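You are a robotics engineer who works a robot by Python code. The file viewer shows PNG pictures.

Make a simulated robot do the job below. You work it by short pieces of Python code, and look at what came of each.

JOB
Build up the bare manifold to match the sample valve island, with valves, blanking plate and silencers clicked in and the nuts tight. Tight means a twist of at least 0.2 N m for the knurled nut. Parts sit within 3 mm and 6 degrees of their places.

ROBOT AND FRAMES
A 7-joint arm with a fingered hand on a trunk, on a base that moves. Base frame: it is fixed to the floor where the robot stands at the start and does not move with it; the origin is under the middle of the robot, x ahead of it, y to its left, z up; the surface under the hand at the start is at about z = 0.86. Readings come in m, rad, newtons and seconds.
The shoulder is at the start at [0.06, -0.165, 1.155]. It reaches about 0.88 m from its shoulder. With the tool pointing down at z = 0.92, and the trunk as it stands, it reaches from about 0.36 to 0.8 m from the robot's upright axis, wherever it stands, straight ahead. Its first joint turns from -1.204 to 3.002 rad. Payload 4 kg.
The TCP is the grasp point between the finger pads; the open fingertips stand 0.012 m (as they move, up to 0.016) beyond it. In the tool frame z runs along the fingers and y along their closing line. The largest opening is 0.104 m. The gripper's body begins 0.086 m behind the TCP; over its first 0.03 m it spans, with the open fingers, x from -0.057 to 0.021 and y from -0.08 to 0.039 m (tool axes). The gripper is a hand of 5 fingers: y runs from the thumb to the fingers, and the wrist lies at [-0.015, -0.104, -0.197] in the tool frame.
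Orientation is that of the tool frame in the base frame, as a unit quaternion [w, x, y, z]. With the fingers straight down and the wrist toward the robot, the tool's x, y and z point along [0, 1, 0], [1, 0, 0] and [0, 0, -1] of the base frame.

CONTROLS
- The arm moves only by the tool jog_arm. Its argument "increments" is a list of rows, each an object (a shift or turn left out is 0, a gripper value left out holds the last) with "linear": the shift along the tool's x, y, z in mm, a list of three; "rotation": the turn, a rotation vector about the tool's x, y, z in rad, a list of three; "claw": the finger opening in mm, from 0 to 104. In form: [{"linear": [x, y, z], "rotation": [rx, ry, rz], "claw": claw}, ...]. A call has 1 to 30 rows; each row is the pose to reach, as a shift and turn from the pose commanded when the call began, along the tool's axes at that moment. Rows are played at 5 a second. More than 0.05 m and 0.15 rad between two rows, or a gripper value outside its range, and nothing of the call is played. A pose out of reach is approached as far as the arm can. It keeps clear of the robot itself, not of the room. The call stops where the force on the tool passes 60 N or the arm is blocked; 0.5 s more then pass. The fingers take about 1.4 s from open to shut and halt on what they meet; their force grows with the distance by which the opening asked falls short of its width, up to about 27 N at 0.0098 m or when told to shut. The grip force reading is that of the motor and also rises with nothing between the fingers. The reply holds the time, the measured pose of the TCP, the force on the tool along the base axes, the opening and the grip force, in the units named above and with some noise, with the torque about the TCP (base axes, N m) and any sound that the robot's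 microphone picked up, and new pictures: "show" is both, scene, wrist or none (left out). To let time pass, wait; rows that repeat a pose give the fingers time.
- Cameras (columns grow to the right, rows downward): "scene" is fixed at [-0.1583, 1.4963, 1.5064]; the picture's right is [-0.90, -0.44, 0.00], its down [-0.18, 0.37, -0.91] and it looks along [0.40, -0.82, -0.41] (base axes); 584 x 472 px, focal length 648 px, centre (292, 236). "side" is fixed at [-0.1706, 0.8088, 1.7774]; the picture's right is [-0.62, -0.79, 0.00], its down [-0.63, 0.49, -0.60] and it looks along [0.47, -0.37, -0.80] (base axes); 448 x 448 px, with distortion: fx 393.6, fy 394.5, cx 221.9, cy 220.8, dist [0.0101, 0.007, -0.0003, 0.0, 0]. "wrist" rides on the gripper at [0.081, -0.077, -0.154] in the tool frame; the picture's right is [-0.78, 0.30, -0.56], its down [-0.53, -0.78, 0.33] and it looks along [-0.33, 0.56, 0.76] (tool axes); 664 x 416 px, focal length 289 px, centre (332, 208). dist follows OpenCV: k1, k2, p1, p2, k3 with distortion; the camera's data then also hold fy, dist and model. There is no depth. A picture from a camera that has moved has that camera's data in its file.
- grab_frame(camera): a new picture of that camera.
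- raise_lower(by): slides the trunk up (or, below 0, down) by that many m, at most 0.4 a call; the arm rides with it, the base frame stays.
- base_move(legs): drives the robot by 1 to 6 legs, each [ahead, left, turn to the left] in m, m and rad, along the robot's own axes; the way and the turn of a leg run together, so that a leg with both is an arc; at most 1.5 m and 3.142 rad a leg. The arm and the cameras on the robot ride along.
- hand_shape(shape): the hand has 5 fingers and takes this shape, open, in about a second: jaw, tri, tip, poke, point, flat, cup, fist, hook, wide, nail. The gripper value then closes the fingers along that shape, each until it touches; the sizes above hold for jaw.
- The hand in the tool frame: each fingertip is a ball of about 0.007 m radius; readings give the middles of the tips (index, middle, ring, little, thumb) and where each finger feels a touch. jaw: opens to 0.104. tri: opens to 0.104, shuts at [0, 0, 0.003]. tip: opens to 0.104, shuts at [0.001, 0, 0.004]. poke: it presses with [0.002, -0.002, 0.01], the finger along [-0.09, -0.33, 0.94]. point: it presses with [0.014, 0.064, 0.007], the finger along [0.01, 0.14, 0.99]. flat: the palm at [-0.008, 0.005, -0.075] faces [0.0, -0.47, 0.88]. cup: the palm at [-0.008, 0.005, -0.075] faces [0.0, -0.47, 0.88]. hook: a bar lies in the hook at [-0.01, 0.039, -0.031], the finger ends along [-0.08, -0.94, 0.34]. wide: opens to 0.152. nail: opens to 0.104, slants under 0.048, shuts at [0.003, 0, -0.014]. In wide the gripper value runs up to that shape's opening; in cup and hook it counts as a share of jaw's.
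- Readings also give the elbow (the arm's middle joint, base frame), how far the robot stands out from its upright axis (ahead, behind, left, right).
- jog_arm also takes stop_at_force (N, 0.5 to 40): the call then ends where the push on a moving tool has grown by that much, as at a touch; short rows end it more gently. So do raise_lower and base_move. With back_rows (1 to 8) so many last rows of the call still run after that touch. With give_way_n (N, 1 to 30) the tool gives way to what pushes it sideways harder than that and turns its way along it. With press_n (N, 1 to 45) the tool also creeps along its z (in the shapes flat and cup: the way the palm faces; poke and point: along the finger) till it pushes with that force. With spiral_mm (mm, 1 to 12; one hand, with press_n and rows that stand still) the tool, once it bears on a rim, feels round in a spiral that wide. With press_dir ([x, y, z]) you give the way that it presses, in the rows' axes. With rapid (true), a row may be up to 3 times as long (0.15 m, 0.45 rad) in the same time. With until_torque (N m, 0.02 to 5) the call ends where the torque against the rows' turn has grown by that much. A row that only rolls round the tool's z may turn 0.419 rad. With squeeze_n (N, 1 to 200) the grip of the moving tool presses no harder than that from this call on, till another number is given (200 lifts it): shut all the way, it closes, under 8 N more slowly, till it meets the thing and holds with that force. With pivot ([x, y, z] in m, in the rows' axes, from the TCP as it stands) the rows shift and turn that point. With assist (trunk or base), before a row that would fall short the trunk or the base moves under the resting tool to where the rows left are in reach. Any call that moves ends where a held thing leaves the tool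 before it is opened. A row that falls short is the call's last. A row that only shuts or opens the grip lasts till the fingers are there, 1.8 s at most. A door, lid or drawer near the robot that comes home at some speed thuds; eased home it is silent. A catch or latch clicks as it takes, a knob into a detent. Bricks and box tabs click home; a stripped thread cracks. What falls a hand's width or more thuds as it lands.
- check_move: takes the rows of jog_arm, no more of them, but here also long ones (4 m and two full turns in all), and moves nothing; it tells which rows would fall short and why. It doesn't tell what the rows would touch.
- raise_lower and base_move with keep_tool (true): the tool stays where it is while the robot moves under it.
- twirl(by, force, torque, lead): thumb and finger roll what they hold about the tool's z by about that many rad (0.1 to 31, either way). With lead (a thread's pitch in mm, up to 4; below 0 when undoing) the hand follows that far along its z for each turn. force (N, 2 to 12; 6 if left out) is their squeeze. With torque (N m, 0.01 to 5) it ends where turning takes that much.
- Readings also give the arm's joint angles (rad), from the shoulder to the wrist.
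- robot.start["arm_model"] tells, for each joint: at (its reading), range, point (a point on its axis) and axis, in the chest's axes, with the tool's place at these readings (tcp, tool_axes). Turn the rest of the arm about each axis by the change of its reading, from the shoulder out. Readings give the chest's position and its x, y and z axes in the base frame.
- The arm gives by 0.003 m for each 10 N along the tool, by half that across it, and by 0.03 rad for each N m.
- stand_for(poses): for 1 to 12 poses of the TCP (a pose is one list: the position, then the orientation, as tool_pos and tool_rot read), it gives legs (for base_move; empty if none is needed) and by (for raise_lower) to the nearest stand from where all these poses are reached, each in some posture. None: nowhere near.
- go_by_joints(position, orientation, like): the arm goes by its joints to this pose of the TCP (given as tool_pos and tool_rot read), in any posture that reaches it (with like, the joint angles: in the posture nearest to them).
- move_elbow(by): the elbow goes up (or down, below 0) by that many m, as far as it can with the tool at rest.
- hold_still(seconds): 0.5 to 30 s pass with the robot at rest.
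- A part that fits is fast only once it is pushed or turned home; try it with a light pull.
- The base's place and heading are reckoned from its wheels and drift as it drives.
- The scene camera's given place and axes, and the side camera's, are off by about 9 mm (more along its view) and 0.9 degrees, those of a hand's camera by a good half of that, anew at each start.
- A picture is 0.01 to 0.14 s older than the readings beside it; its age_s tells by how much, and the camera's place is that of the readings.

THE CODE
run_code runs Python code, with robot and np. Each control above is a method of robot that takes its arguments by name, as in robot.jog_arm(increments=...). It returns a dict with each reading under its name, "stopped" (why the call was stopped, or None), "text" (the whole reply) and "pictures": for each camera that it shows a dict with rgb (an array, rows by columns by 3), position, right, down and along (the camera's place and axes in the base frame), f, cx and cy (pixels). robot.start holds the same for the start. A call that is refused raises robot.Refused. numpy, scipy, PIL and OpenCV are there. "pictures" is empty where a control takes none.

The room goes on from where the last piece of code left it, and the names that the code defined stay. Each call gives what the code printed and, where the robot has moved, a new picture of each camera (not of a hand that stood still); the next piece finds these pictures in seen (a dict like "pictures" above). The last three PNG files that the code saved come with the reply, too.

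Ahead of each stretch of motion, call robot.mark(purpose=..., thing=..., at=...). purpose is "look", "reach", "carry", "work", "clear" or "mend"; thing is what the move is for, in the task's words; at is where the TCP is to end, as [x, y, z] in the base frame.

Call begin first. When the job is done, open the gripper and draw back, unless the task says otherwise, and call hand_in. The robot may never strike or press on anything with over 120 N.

Request:
begin()

```text
The code runs in /workdir/runs/start0.
time: 0.0
tool_pos: [0.3527, 0.1478, 1.2014]
tool_rot: [-0.001, 0.707, 0.708, 0.0]
force: [-0.4, 0.0, -0.6]
ft_torque: [-0.01, 0.02, 0.04]
width: 0.1037
grasp_force: 0.1
shape: jaw
fingertips: [[0.0056, 0.0579, 0.0025], [-0.0109, 0.0593, 0.0041], [-0.0278, 0.059, 0.0006], [-0.0431, 0.0572, -0.0185], [-0.0002, -0.0594, 0.002]]
joint angles: [2.107, 0.049, -1.216, 1.855, -1.583, 1.936, -1.356]
elbow: [0.3468, -0.1637, 1.3344]
trunk travel left (down, up): [-0.65, 0.26]
robot x, y, heading: [0.0025, 0.0018, 0.001]
stands out: [0.43, 0.24, 0.24, 0.24]
chest position: [0.0017, -0.0012, 1.155]
chest axes: [[1.0, 0.0, -0.0022], [0.0, 1.0, 0.0006], [0.0022, -0.0006, 1.0]]
at 0 s; pictures: scene, wrist, side
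```

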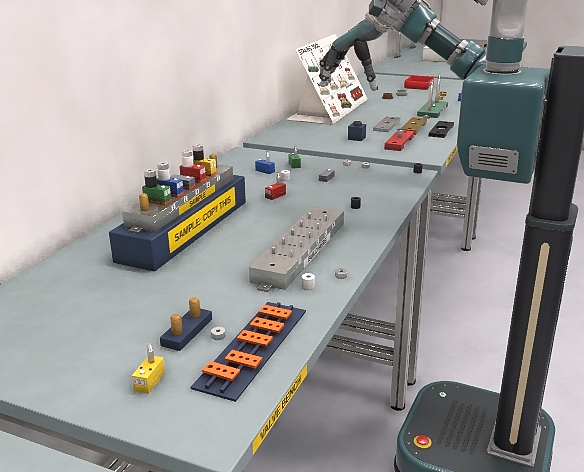

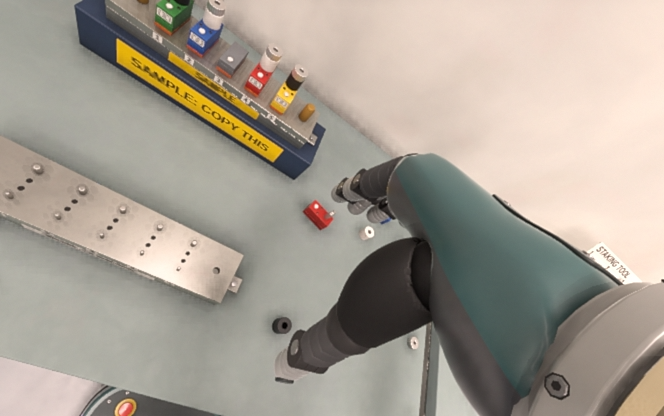

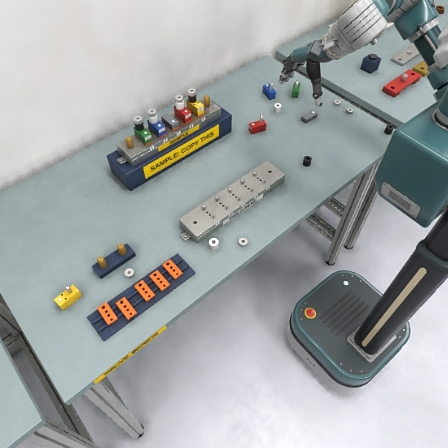

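```python
import numpy as np, cv2
from PIL import Image
s=robot.start
print(s.keys())
for k,v in s['pictures'].items():
    print(k,{a:(b if a!='rgb' else b.shape) for a,b in v.items()})
print(s['arm_model'])
print(s['text'])
def up(img,box,k,name):
    x0,y0,x1,y1=box
    im=cv2.resize(img[y0:y1,x0:x1],None,fx=k,fy=k,interpolation=cv2.INTER_CUBIC)
    Image.fromarray(im).save(name)
P=s['pictures']
up(P['scene']['rgb'],(90,120,440,420),4,'a.png')
up(P['side']['rgb'],(40,60,400,360),4,'b.png')
up(P['wrist']['rgb'],(0,0,450,380),3,'c.png')
```

```text
dict_keys(['stopped', 'text', 'time', 'tool_pos', 'tool_rot', 'force', 'ft_torque', 'width', 'grasp_force', 'shape', 'fingertips', 'joint angles', 'elbow', 'trunk travel left (down, up)', 'robot x, y, heading', 'stands out', 'chest position', 'chest axes', 'pictures', 'arm_model'])
scene {'position': array([-0.1583,  1.4963,  1.5064]), 'right': array([-0.8997, -0.4365,  0.    ]), 'down': array([-0.1791,  0.3691, -0.912 ]), 'along': array([ 0.3981, -0.8205, -0.4102]), 'f': 648.4, 'cx': 292.0, 'cy': 236.0, 'age_s': 0.085, 'rgb': (472, 584, 3)}
wrist {'position': array([0.2762, 0.2294, 1.3559]), 'right': array([ 0.2974, -0.7762,  0.556 ]), 'down': array([-0.7766, -0.5354, -0.3321]), 'along': array([ 0.5554, -0.3329, -0.762 ]), 'f': 289.2, 'cx': 332.0, 'cy': 208.0, 'age_s': 0.036, 'rgb': (416, 664, 3)}
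side {'position': array([-0.1706,  0.8088,  1.7774]), 'right': array([-0.6181, -0.7861,  0.    ]), 'down': array([-0.6277,  0.4935, -0.6021]), 'along': array([ 0.4733, -0.3721, -0.7984]), 'f': 393.6, 'cx': 221.9, 'cy': 220.8, 'fy': 394.5, 'dist': array([ 0.0101,  0.007 , -0.0003,  0.    ,  0.    ]), 'model': 'radial', 'age_s': 0.052, 'rgb': (448, 448, 3)}
{'at': [2.10609, 0.04869, -1.21719, 1.85598, -1.58301, 1.93487, -1.3563], 'range': [[-1.15192, 2.96706], [-0.40143, 2.56563], [-2.56563, 2.56563], [0.03491, 2.51327], [-2.86234, 2.86234], [-2.00713, 2.00713], [-3.00197, 3.00197]], 'point': [[0.0575, -0.0943, 0.0001], [0.0575, -0.1643, 0.0001], [0.145, -0.1692, 0.0523], [0.3465, -0.162, 0.1804], [0.3239, -0.0642, 0.2087], [0.2426, 0.1345, 0.2443], [0.2758, 0.1345, 0.2005]], 'axis': [[0.0, -1.0, 0.0006], [0.5119, -0.0005, -0.859], [0.858, -0.0484, 0.5113], [-0.4947, -0.3453, 0.7975], [-0.3738, 0.913, 0.1635], [-0.7785, -0.213, -0.5905], [0.6043, 0.0001, -0.7967]], 'slides': [False, False, False, False, False, False, False], 'tcp': [0.3476, 0.1495, 0.0474], 'tool_axes': [[-0.0001, 1.0, 0.0], [1.0, 0.0001, 0.0031], [0.0031, 0.0, -1.0]]}
time: 0.0
tool_pos: [0.3527, 0.1478, 1.2014]
tool_rot: [-0.001, 0.707, 0.708, 0.0]
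force: [-0.4, 0.0, -0.6]
ft_torque: [-0.01, 0.02, 0.04]
width: 0.1037
grasp_force: 0.1
shape: jaw
fingertips: [[0.0056, 0.0579, 0.0025], [-0.0109, 0.0593, 0.0041], [-0.0278, 0.059, 0.0006], [-0.0431, 0.0572, -0.0185], [-0.0002, -0.0594, 0.002]]
joint angles: [2.107, 0.049, -1.216, 1.855, -1.583, 1.936, -1.356]
elbow: [0.3468, -0.1637, 1.3344]
trunk travel left (down, up): [-0.65, 0.26]
robot x, y, heading: [0.0025, 0.0018, 0.001]
stands out: [0.43, 0.24, 0.24, 0.24]
chest position: [0.0017, -0.0012, 1.155]
chest axes: [[1.0, 0.0, -0.0022], [0.0, 1.0, 0.0006], [0.0022, -0.0006, 1.0]]
at 0 s; pictures: a.png, b.png, c.png
```

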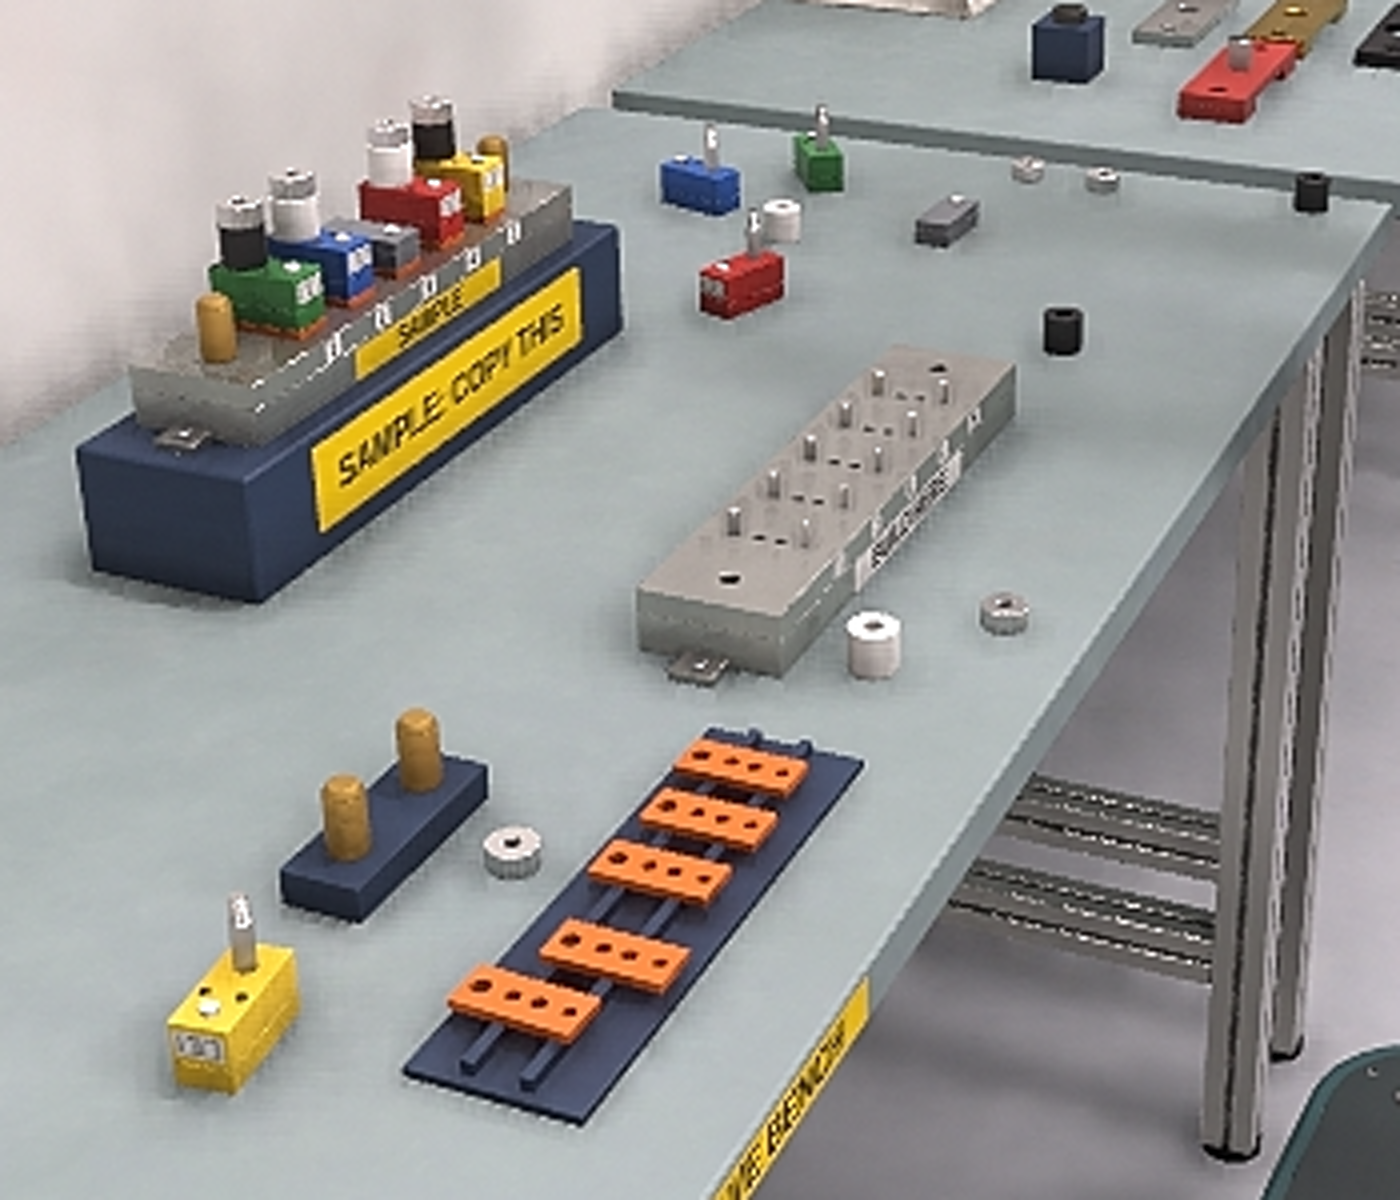

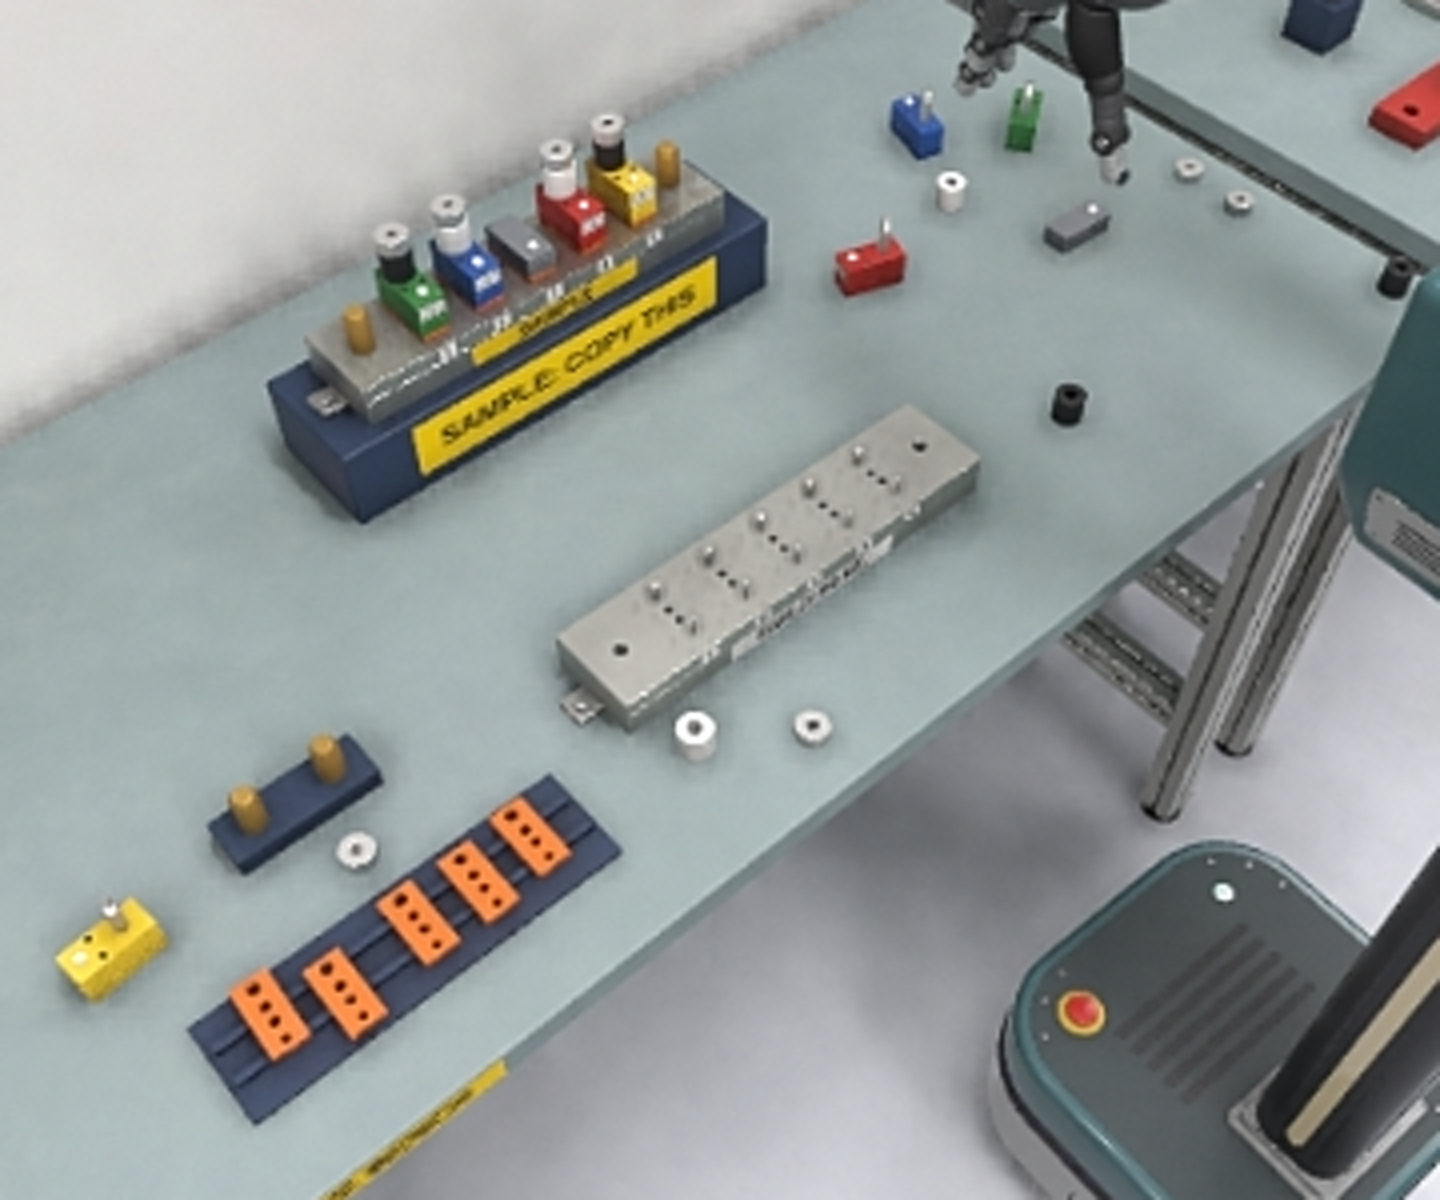

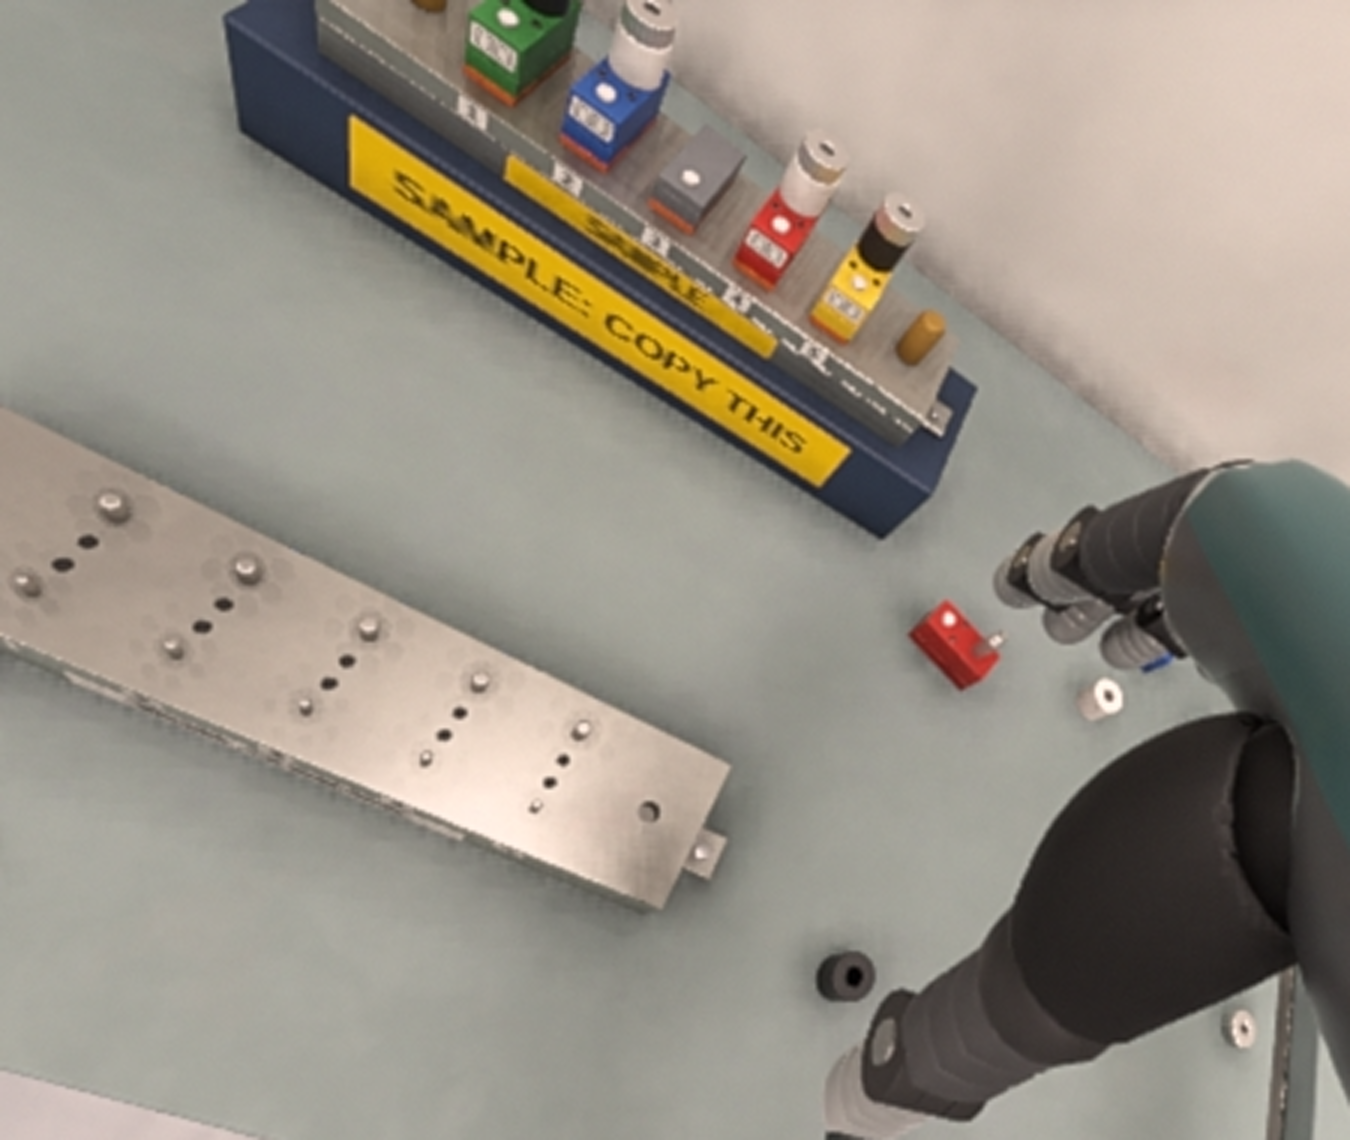

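```python
import time
def grab(cam,n=6):
    ims=[];p=None
    for i in range(n):
        r=robot.grab_frame(camera=cam)
        p=r['pictures'][cam]; ims.append(p['rgb'].astype(np.float32))
    p=dict(p); p['rgb']=np.clip(np.mean(ims,0),0,255).astype(np.uint8); p['avg']=np.mean(ims,0)
    p['std']=np.std(ims,0).mean()
    p['r']=r
    return p
t=time.time()
S0=grab('scene',8);D0=grab('side',8);W0=grab('wrist',8)
print(time.time()-t,S0['std'],D0['std'],W0['std'])
print(W0['r']['text'])
print(W0['position'],W0['right'],W0['down'],W0['along'])
up(S0['rgb'],(100,130,260,280),8,'a.png')
up(S0['rgb'],(240,130,440,310),7,'b.png')
up(S0['rgb'],(120,270,320,410),7,'c.png')
```

```text
11.4995276927948 0.69647324 0.7051304 3.9902573
taken
[0.2762 0.2294 1.3559] [ 0.2974 -0.7762  0.556 ] [-0.7766 -0.5354 -0.3321] [ 0.5554 -0.3329 -0.762 ]
at 0 s; pictures: a.png, b.png, c.png
```

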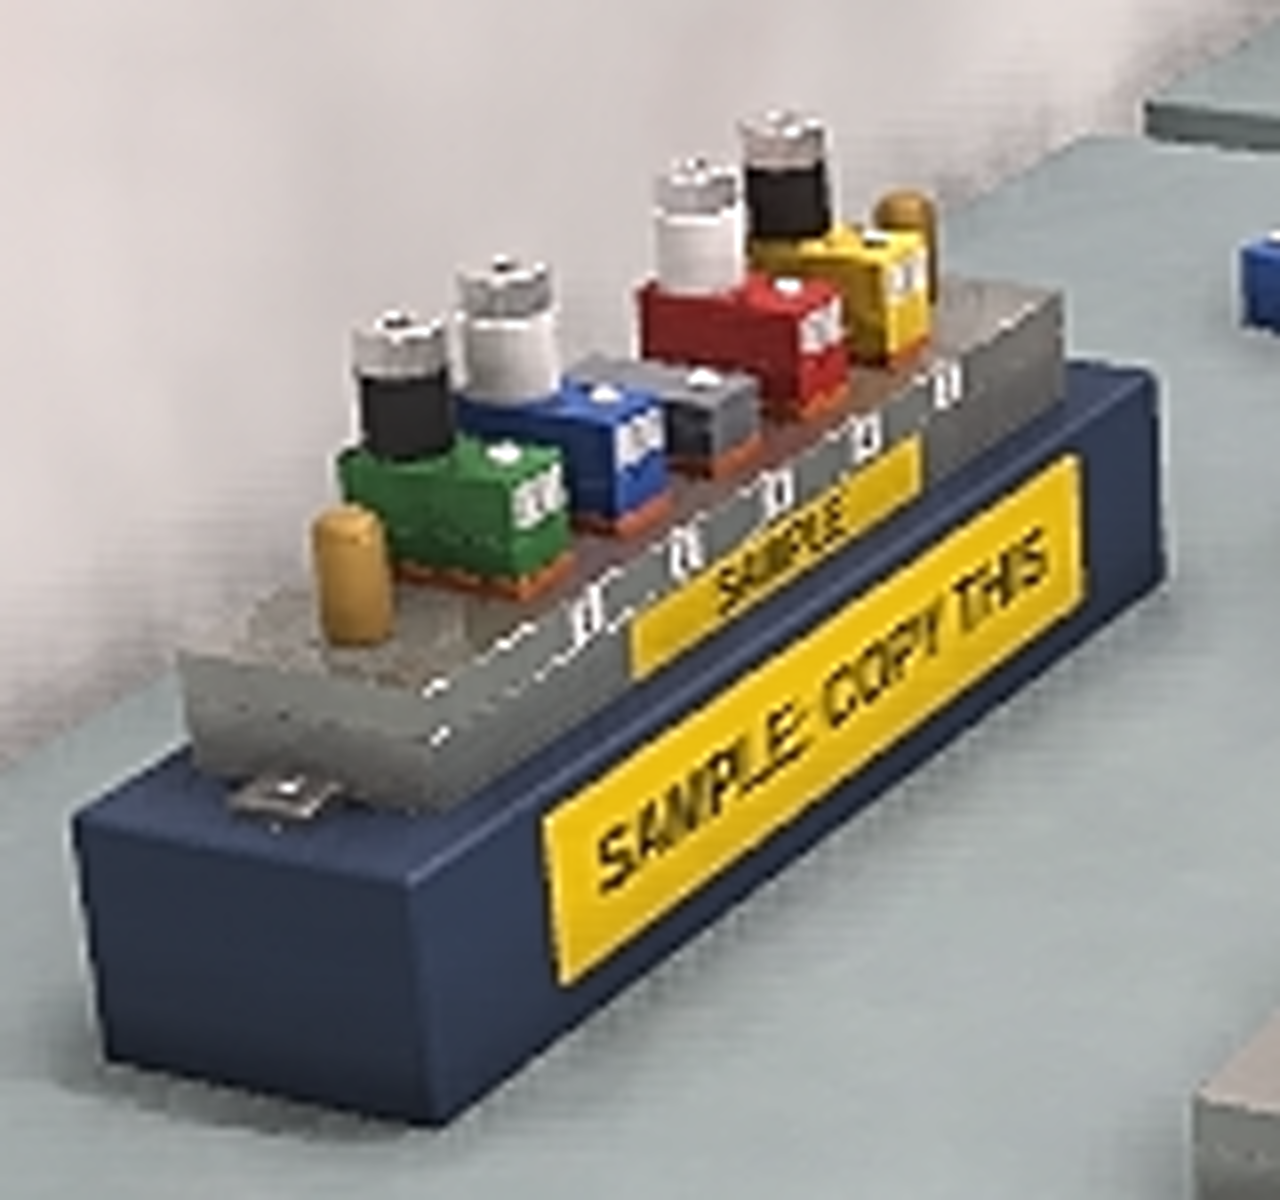

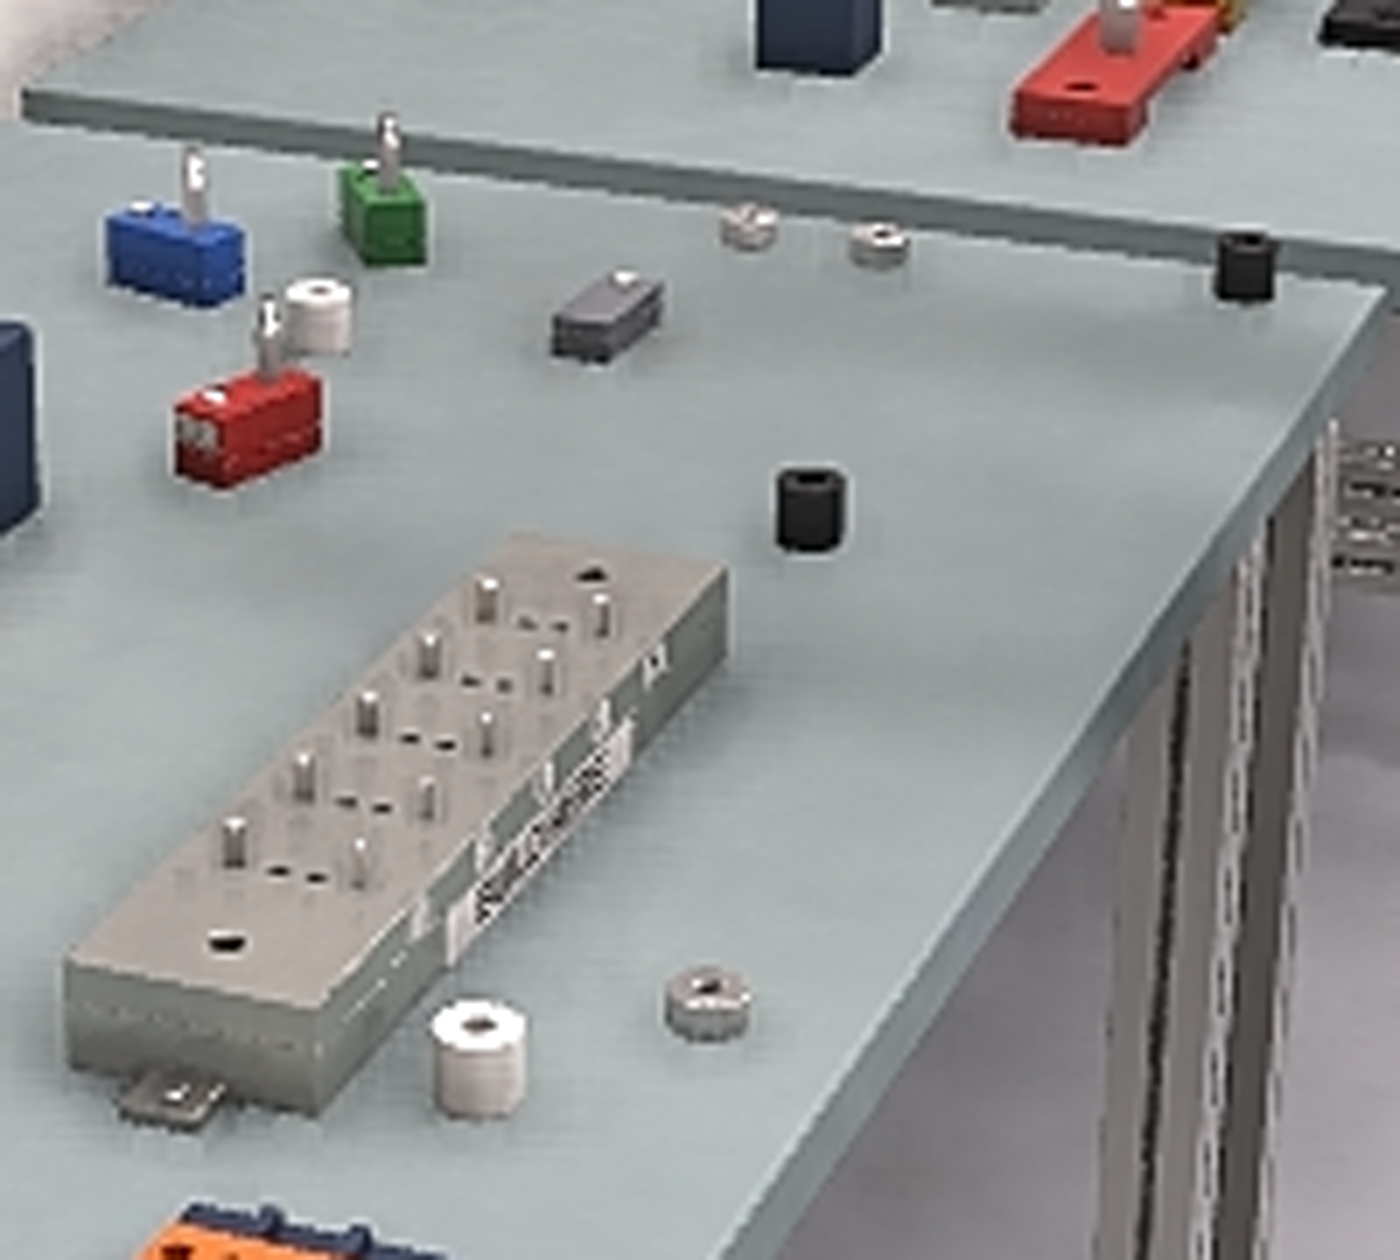

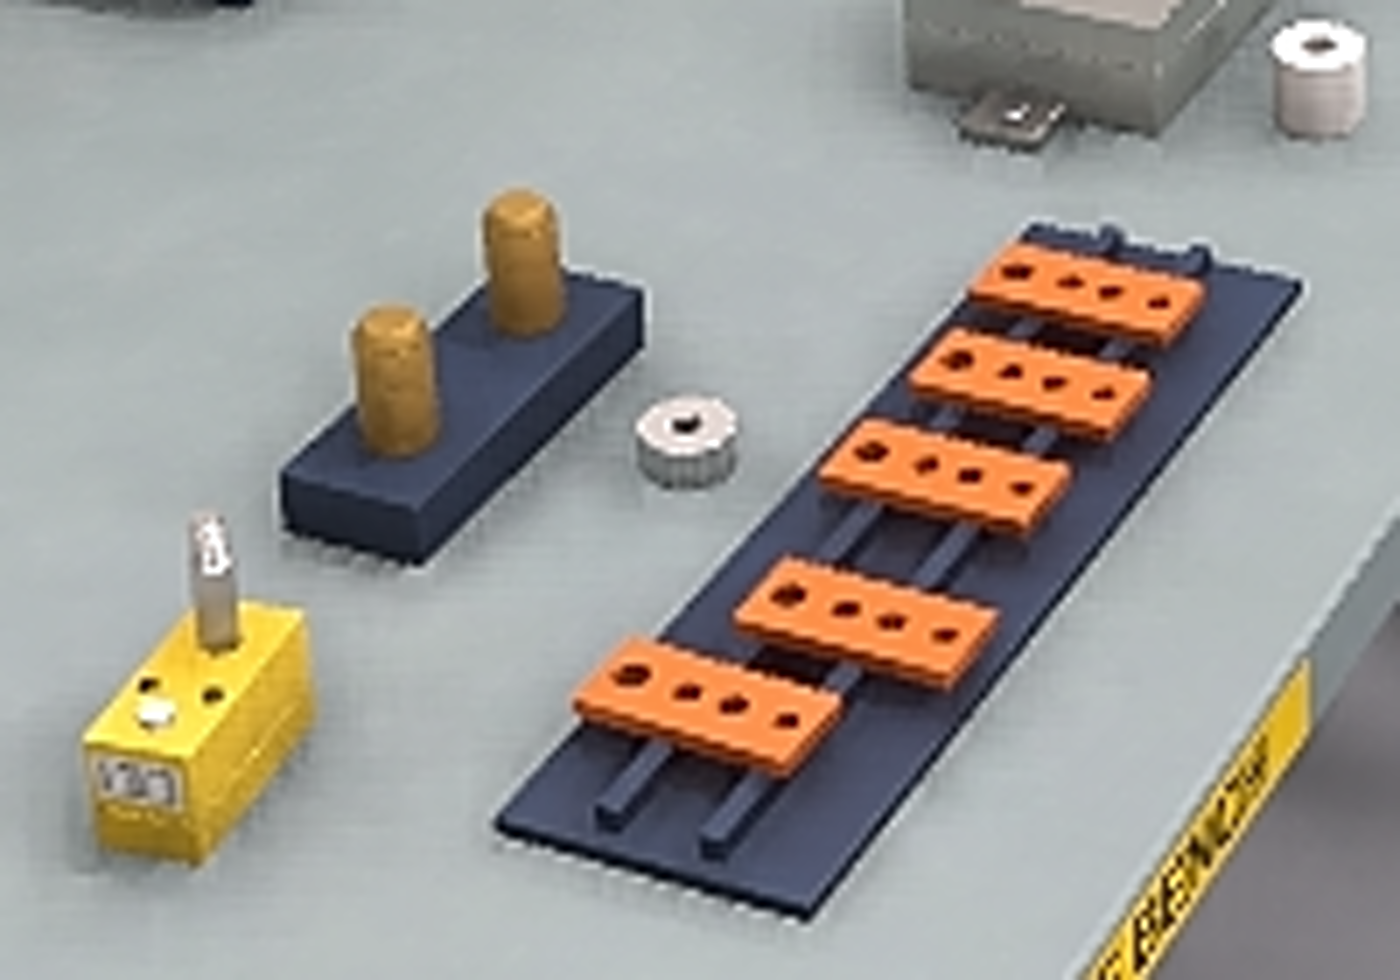

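```python
from scipy.spatial.transform import Rotation as Rot
from scipy.optimize import least_squares
np.set_printoptions(precision=4,suppress=True,linewidth=160)
def camR(c):
    M=np.array([c['right'],c['down'],c['along']]).T
    U,_,Vt=np.linalg.svd(M); return U@Vt
def proj(c,X):
    X=np.atleast_2d(np.array(X,float)); R=c['R'] if 'R' in c else camR(c)
    q=(X-c['position'])@R
    x=q[:,0]/q[:,2];y=q[:,1]/q[:,2]
    if 'dist' in c:
        k1,k2,p1,p2,k3=c['dist']; r2=x*x+y*y; g=1+k1*r2+k2*r2**2+k3*r2**3
        x,y=x*g+2*p1*x*y+p2*(r2+2*x*x), y*g+p1*(r2+2*y*y)+2*p2*x*y
    return np.c_[c['f']*x+c['cx'],c.get('fy',c['f'])*y+c['cy']]
def ray(c,uv):
    R=c['R'] if 'R' in c else camR(c)
    x=(uv[0]-c['cx'])/c['f'];y=(uv[1]-c['cy'])/c.get('fy',c['f'])
    if 'dist' in c:
        k1,k2,p1,p2,k3=c['dist'];x0,y0=x,y
        for i in range(8):
            r2=x*x+y*y; g=1+k1*r2+k2*r2**2+k3*r2**3
            x,y=(x0-2*p1*x*y-p2*(r2+2*x*x))/g,(y0-p1*(r2+2*y*y)-2*p2*x*y)/g
    d=R@np.array([x,y,1.]); return d/np.linalg.norm(d)
def onz(c,uv,z):
    d=ray(c,uv); return c['position']+d*(z-c['position'][2])/d[2]
def tri(obs):
    A=np.zeros((3,3));b=np.zeros(3)
    for c,uv in obs:
        d=ray(c,uv);M=np.eye(3)-np.outer(d,d);A+=M;b+=M@c['position']
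    X=np.linalg.solve(A,b)
    return X,[proj(c,X)[0]-uv for c,uv in obs]
def upg(img,box,k,name,step=10,pts=None,lines=None):
    # pixel centre convention: pixel i covers [i,i+1) -> coordinates here are continuous (corner origin)
    x0,y0,x1,y1=[int(v) for v in box]
    x0=max(x0,0);y0=max(y0,0);x1=min(x1,img.shape[1]);y1=min(y1,img.shape[0])
    im=cv2.resize(np.ascontiguousarray(img[y0:y1,x0:x1]),None,fx=k,fy=k,interpolation=cv2.INTER_CUBIC)
    im=np.clip(im,0,255).astype(np.uint8)
    if step:
        for x in range((x0//step+1)*step,x1,step):
            cv2.line(im,(int((x-x0)*k),0),(int((x-x0)*k),8),(255,0,255),1); cv2.putText(im,str(x),(int((x-x0)*k)-12,20),0,0.4,(255,0,255),1)
        for y in range((y0//step+1)*step,y1,step):
            cv2.line(im,(0,int((y-y0)*k)),(8,int((y-y0)*k)),(255,0,255),1); cv2.putText(im,str(y),(10,int((y-y0)*k)+4),0,0.4,(255,0,255),1)
    if lines is not None:
        for L in lines:
            L=np.array(L); pp=np.round((L-[x0,y0])*k*16).astype(np.int32)
            cv2.polylines(im,[pp],False,(0,255,255),1,cv2.LINE_AA,4)
    if pts is not None:
        for p in pts:
            u,v=int(round((p[0]-x0)*k)),int(round((p[1]-y0)*k))
            cv2.drawMarker(im,(u,v),(0,255,0),cv2.MARKER_CROSS,9,1)
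    if name: Image.fromarray(im).save(name)
    return im
upg(D0['rgb'],(170,150,320,260),9,'a.png')
upg(D0['rgb'],(240,70,400,175),9,'b.png')
upg(D0['rgb'],(45,230,205,350),9,'c.png')
```

```text
at 0 s; pictures: a.png, b.png, c.png
```

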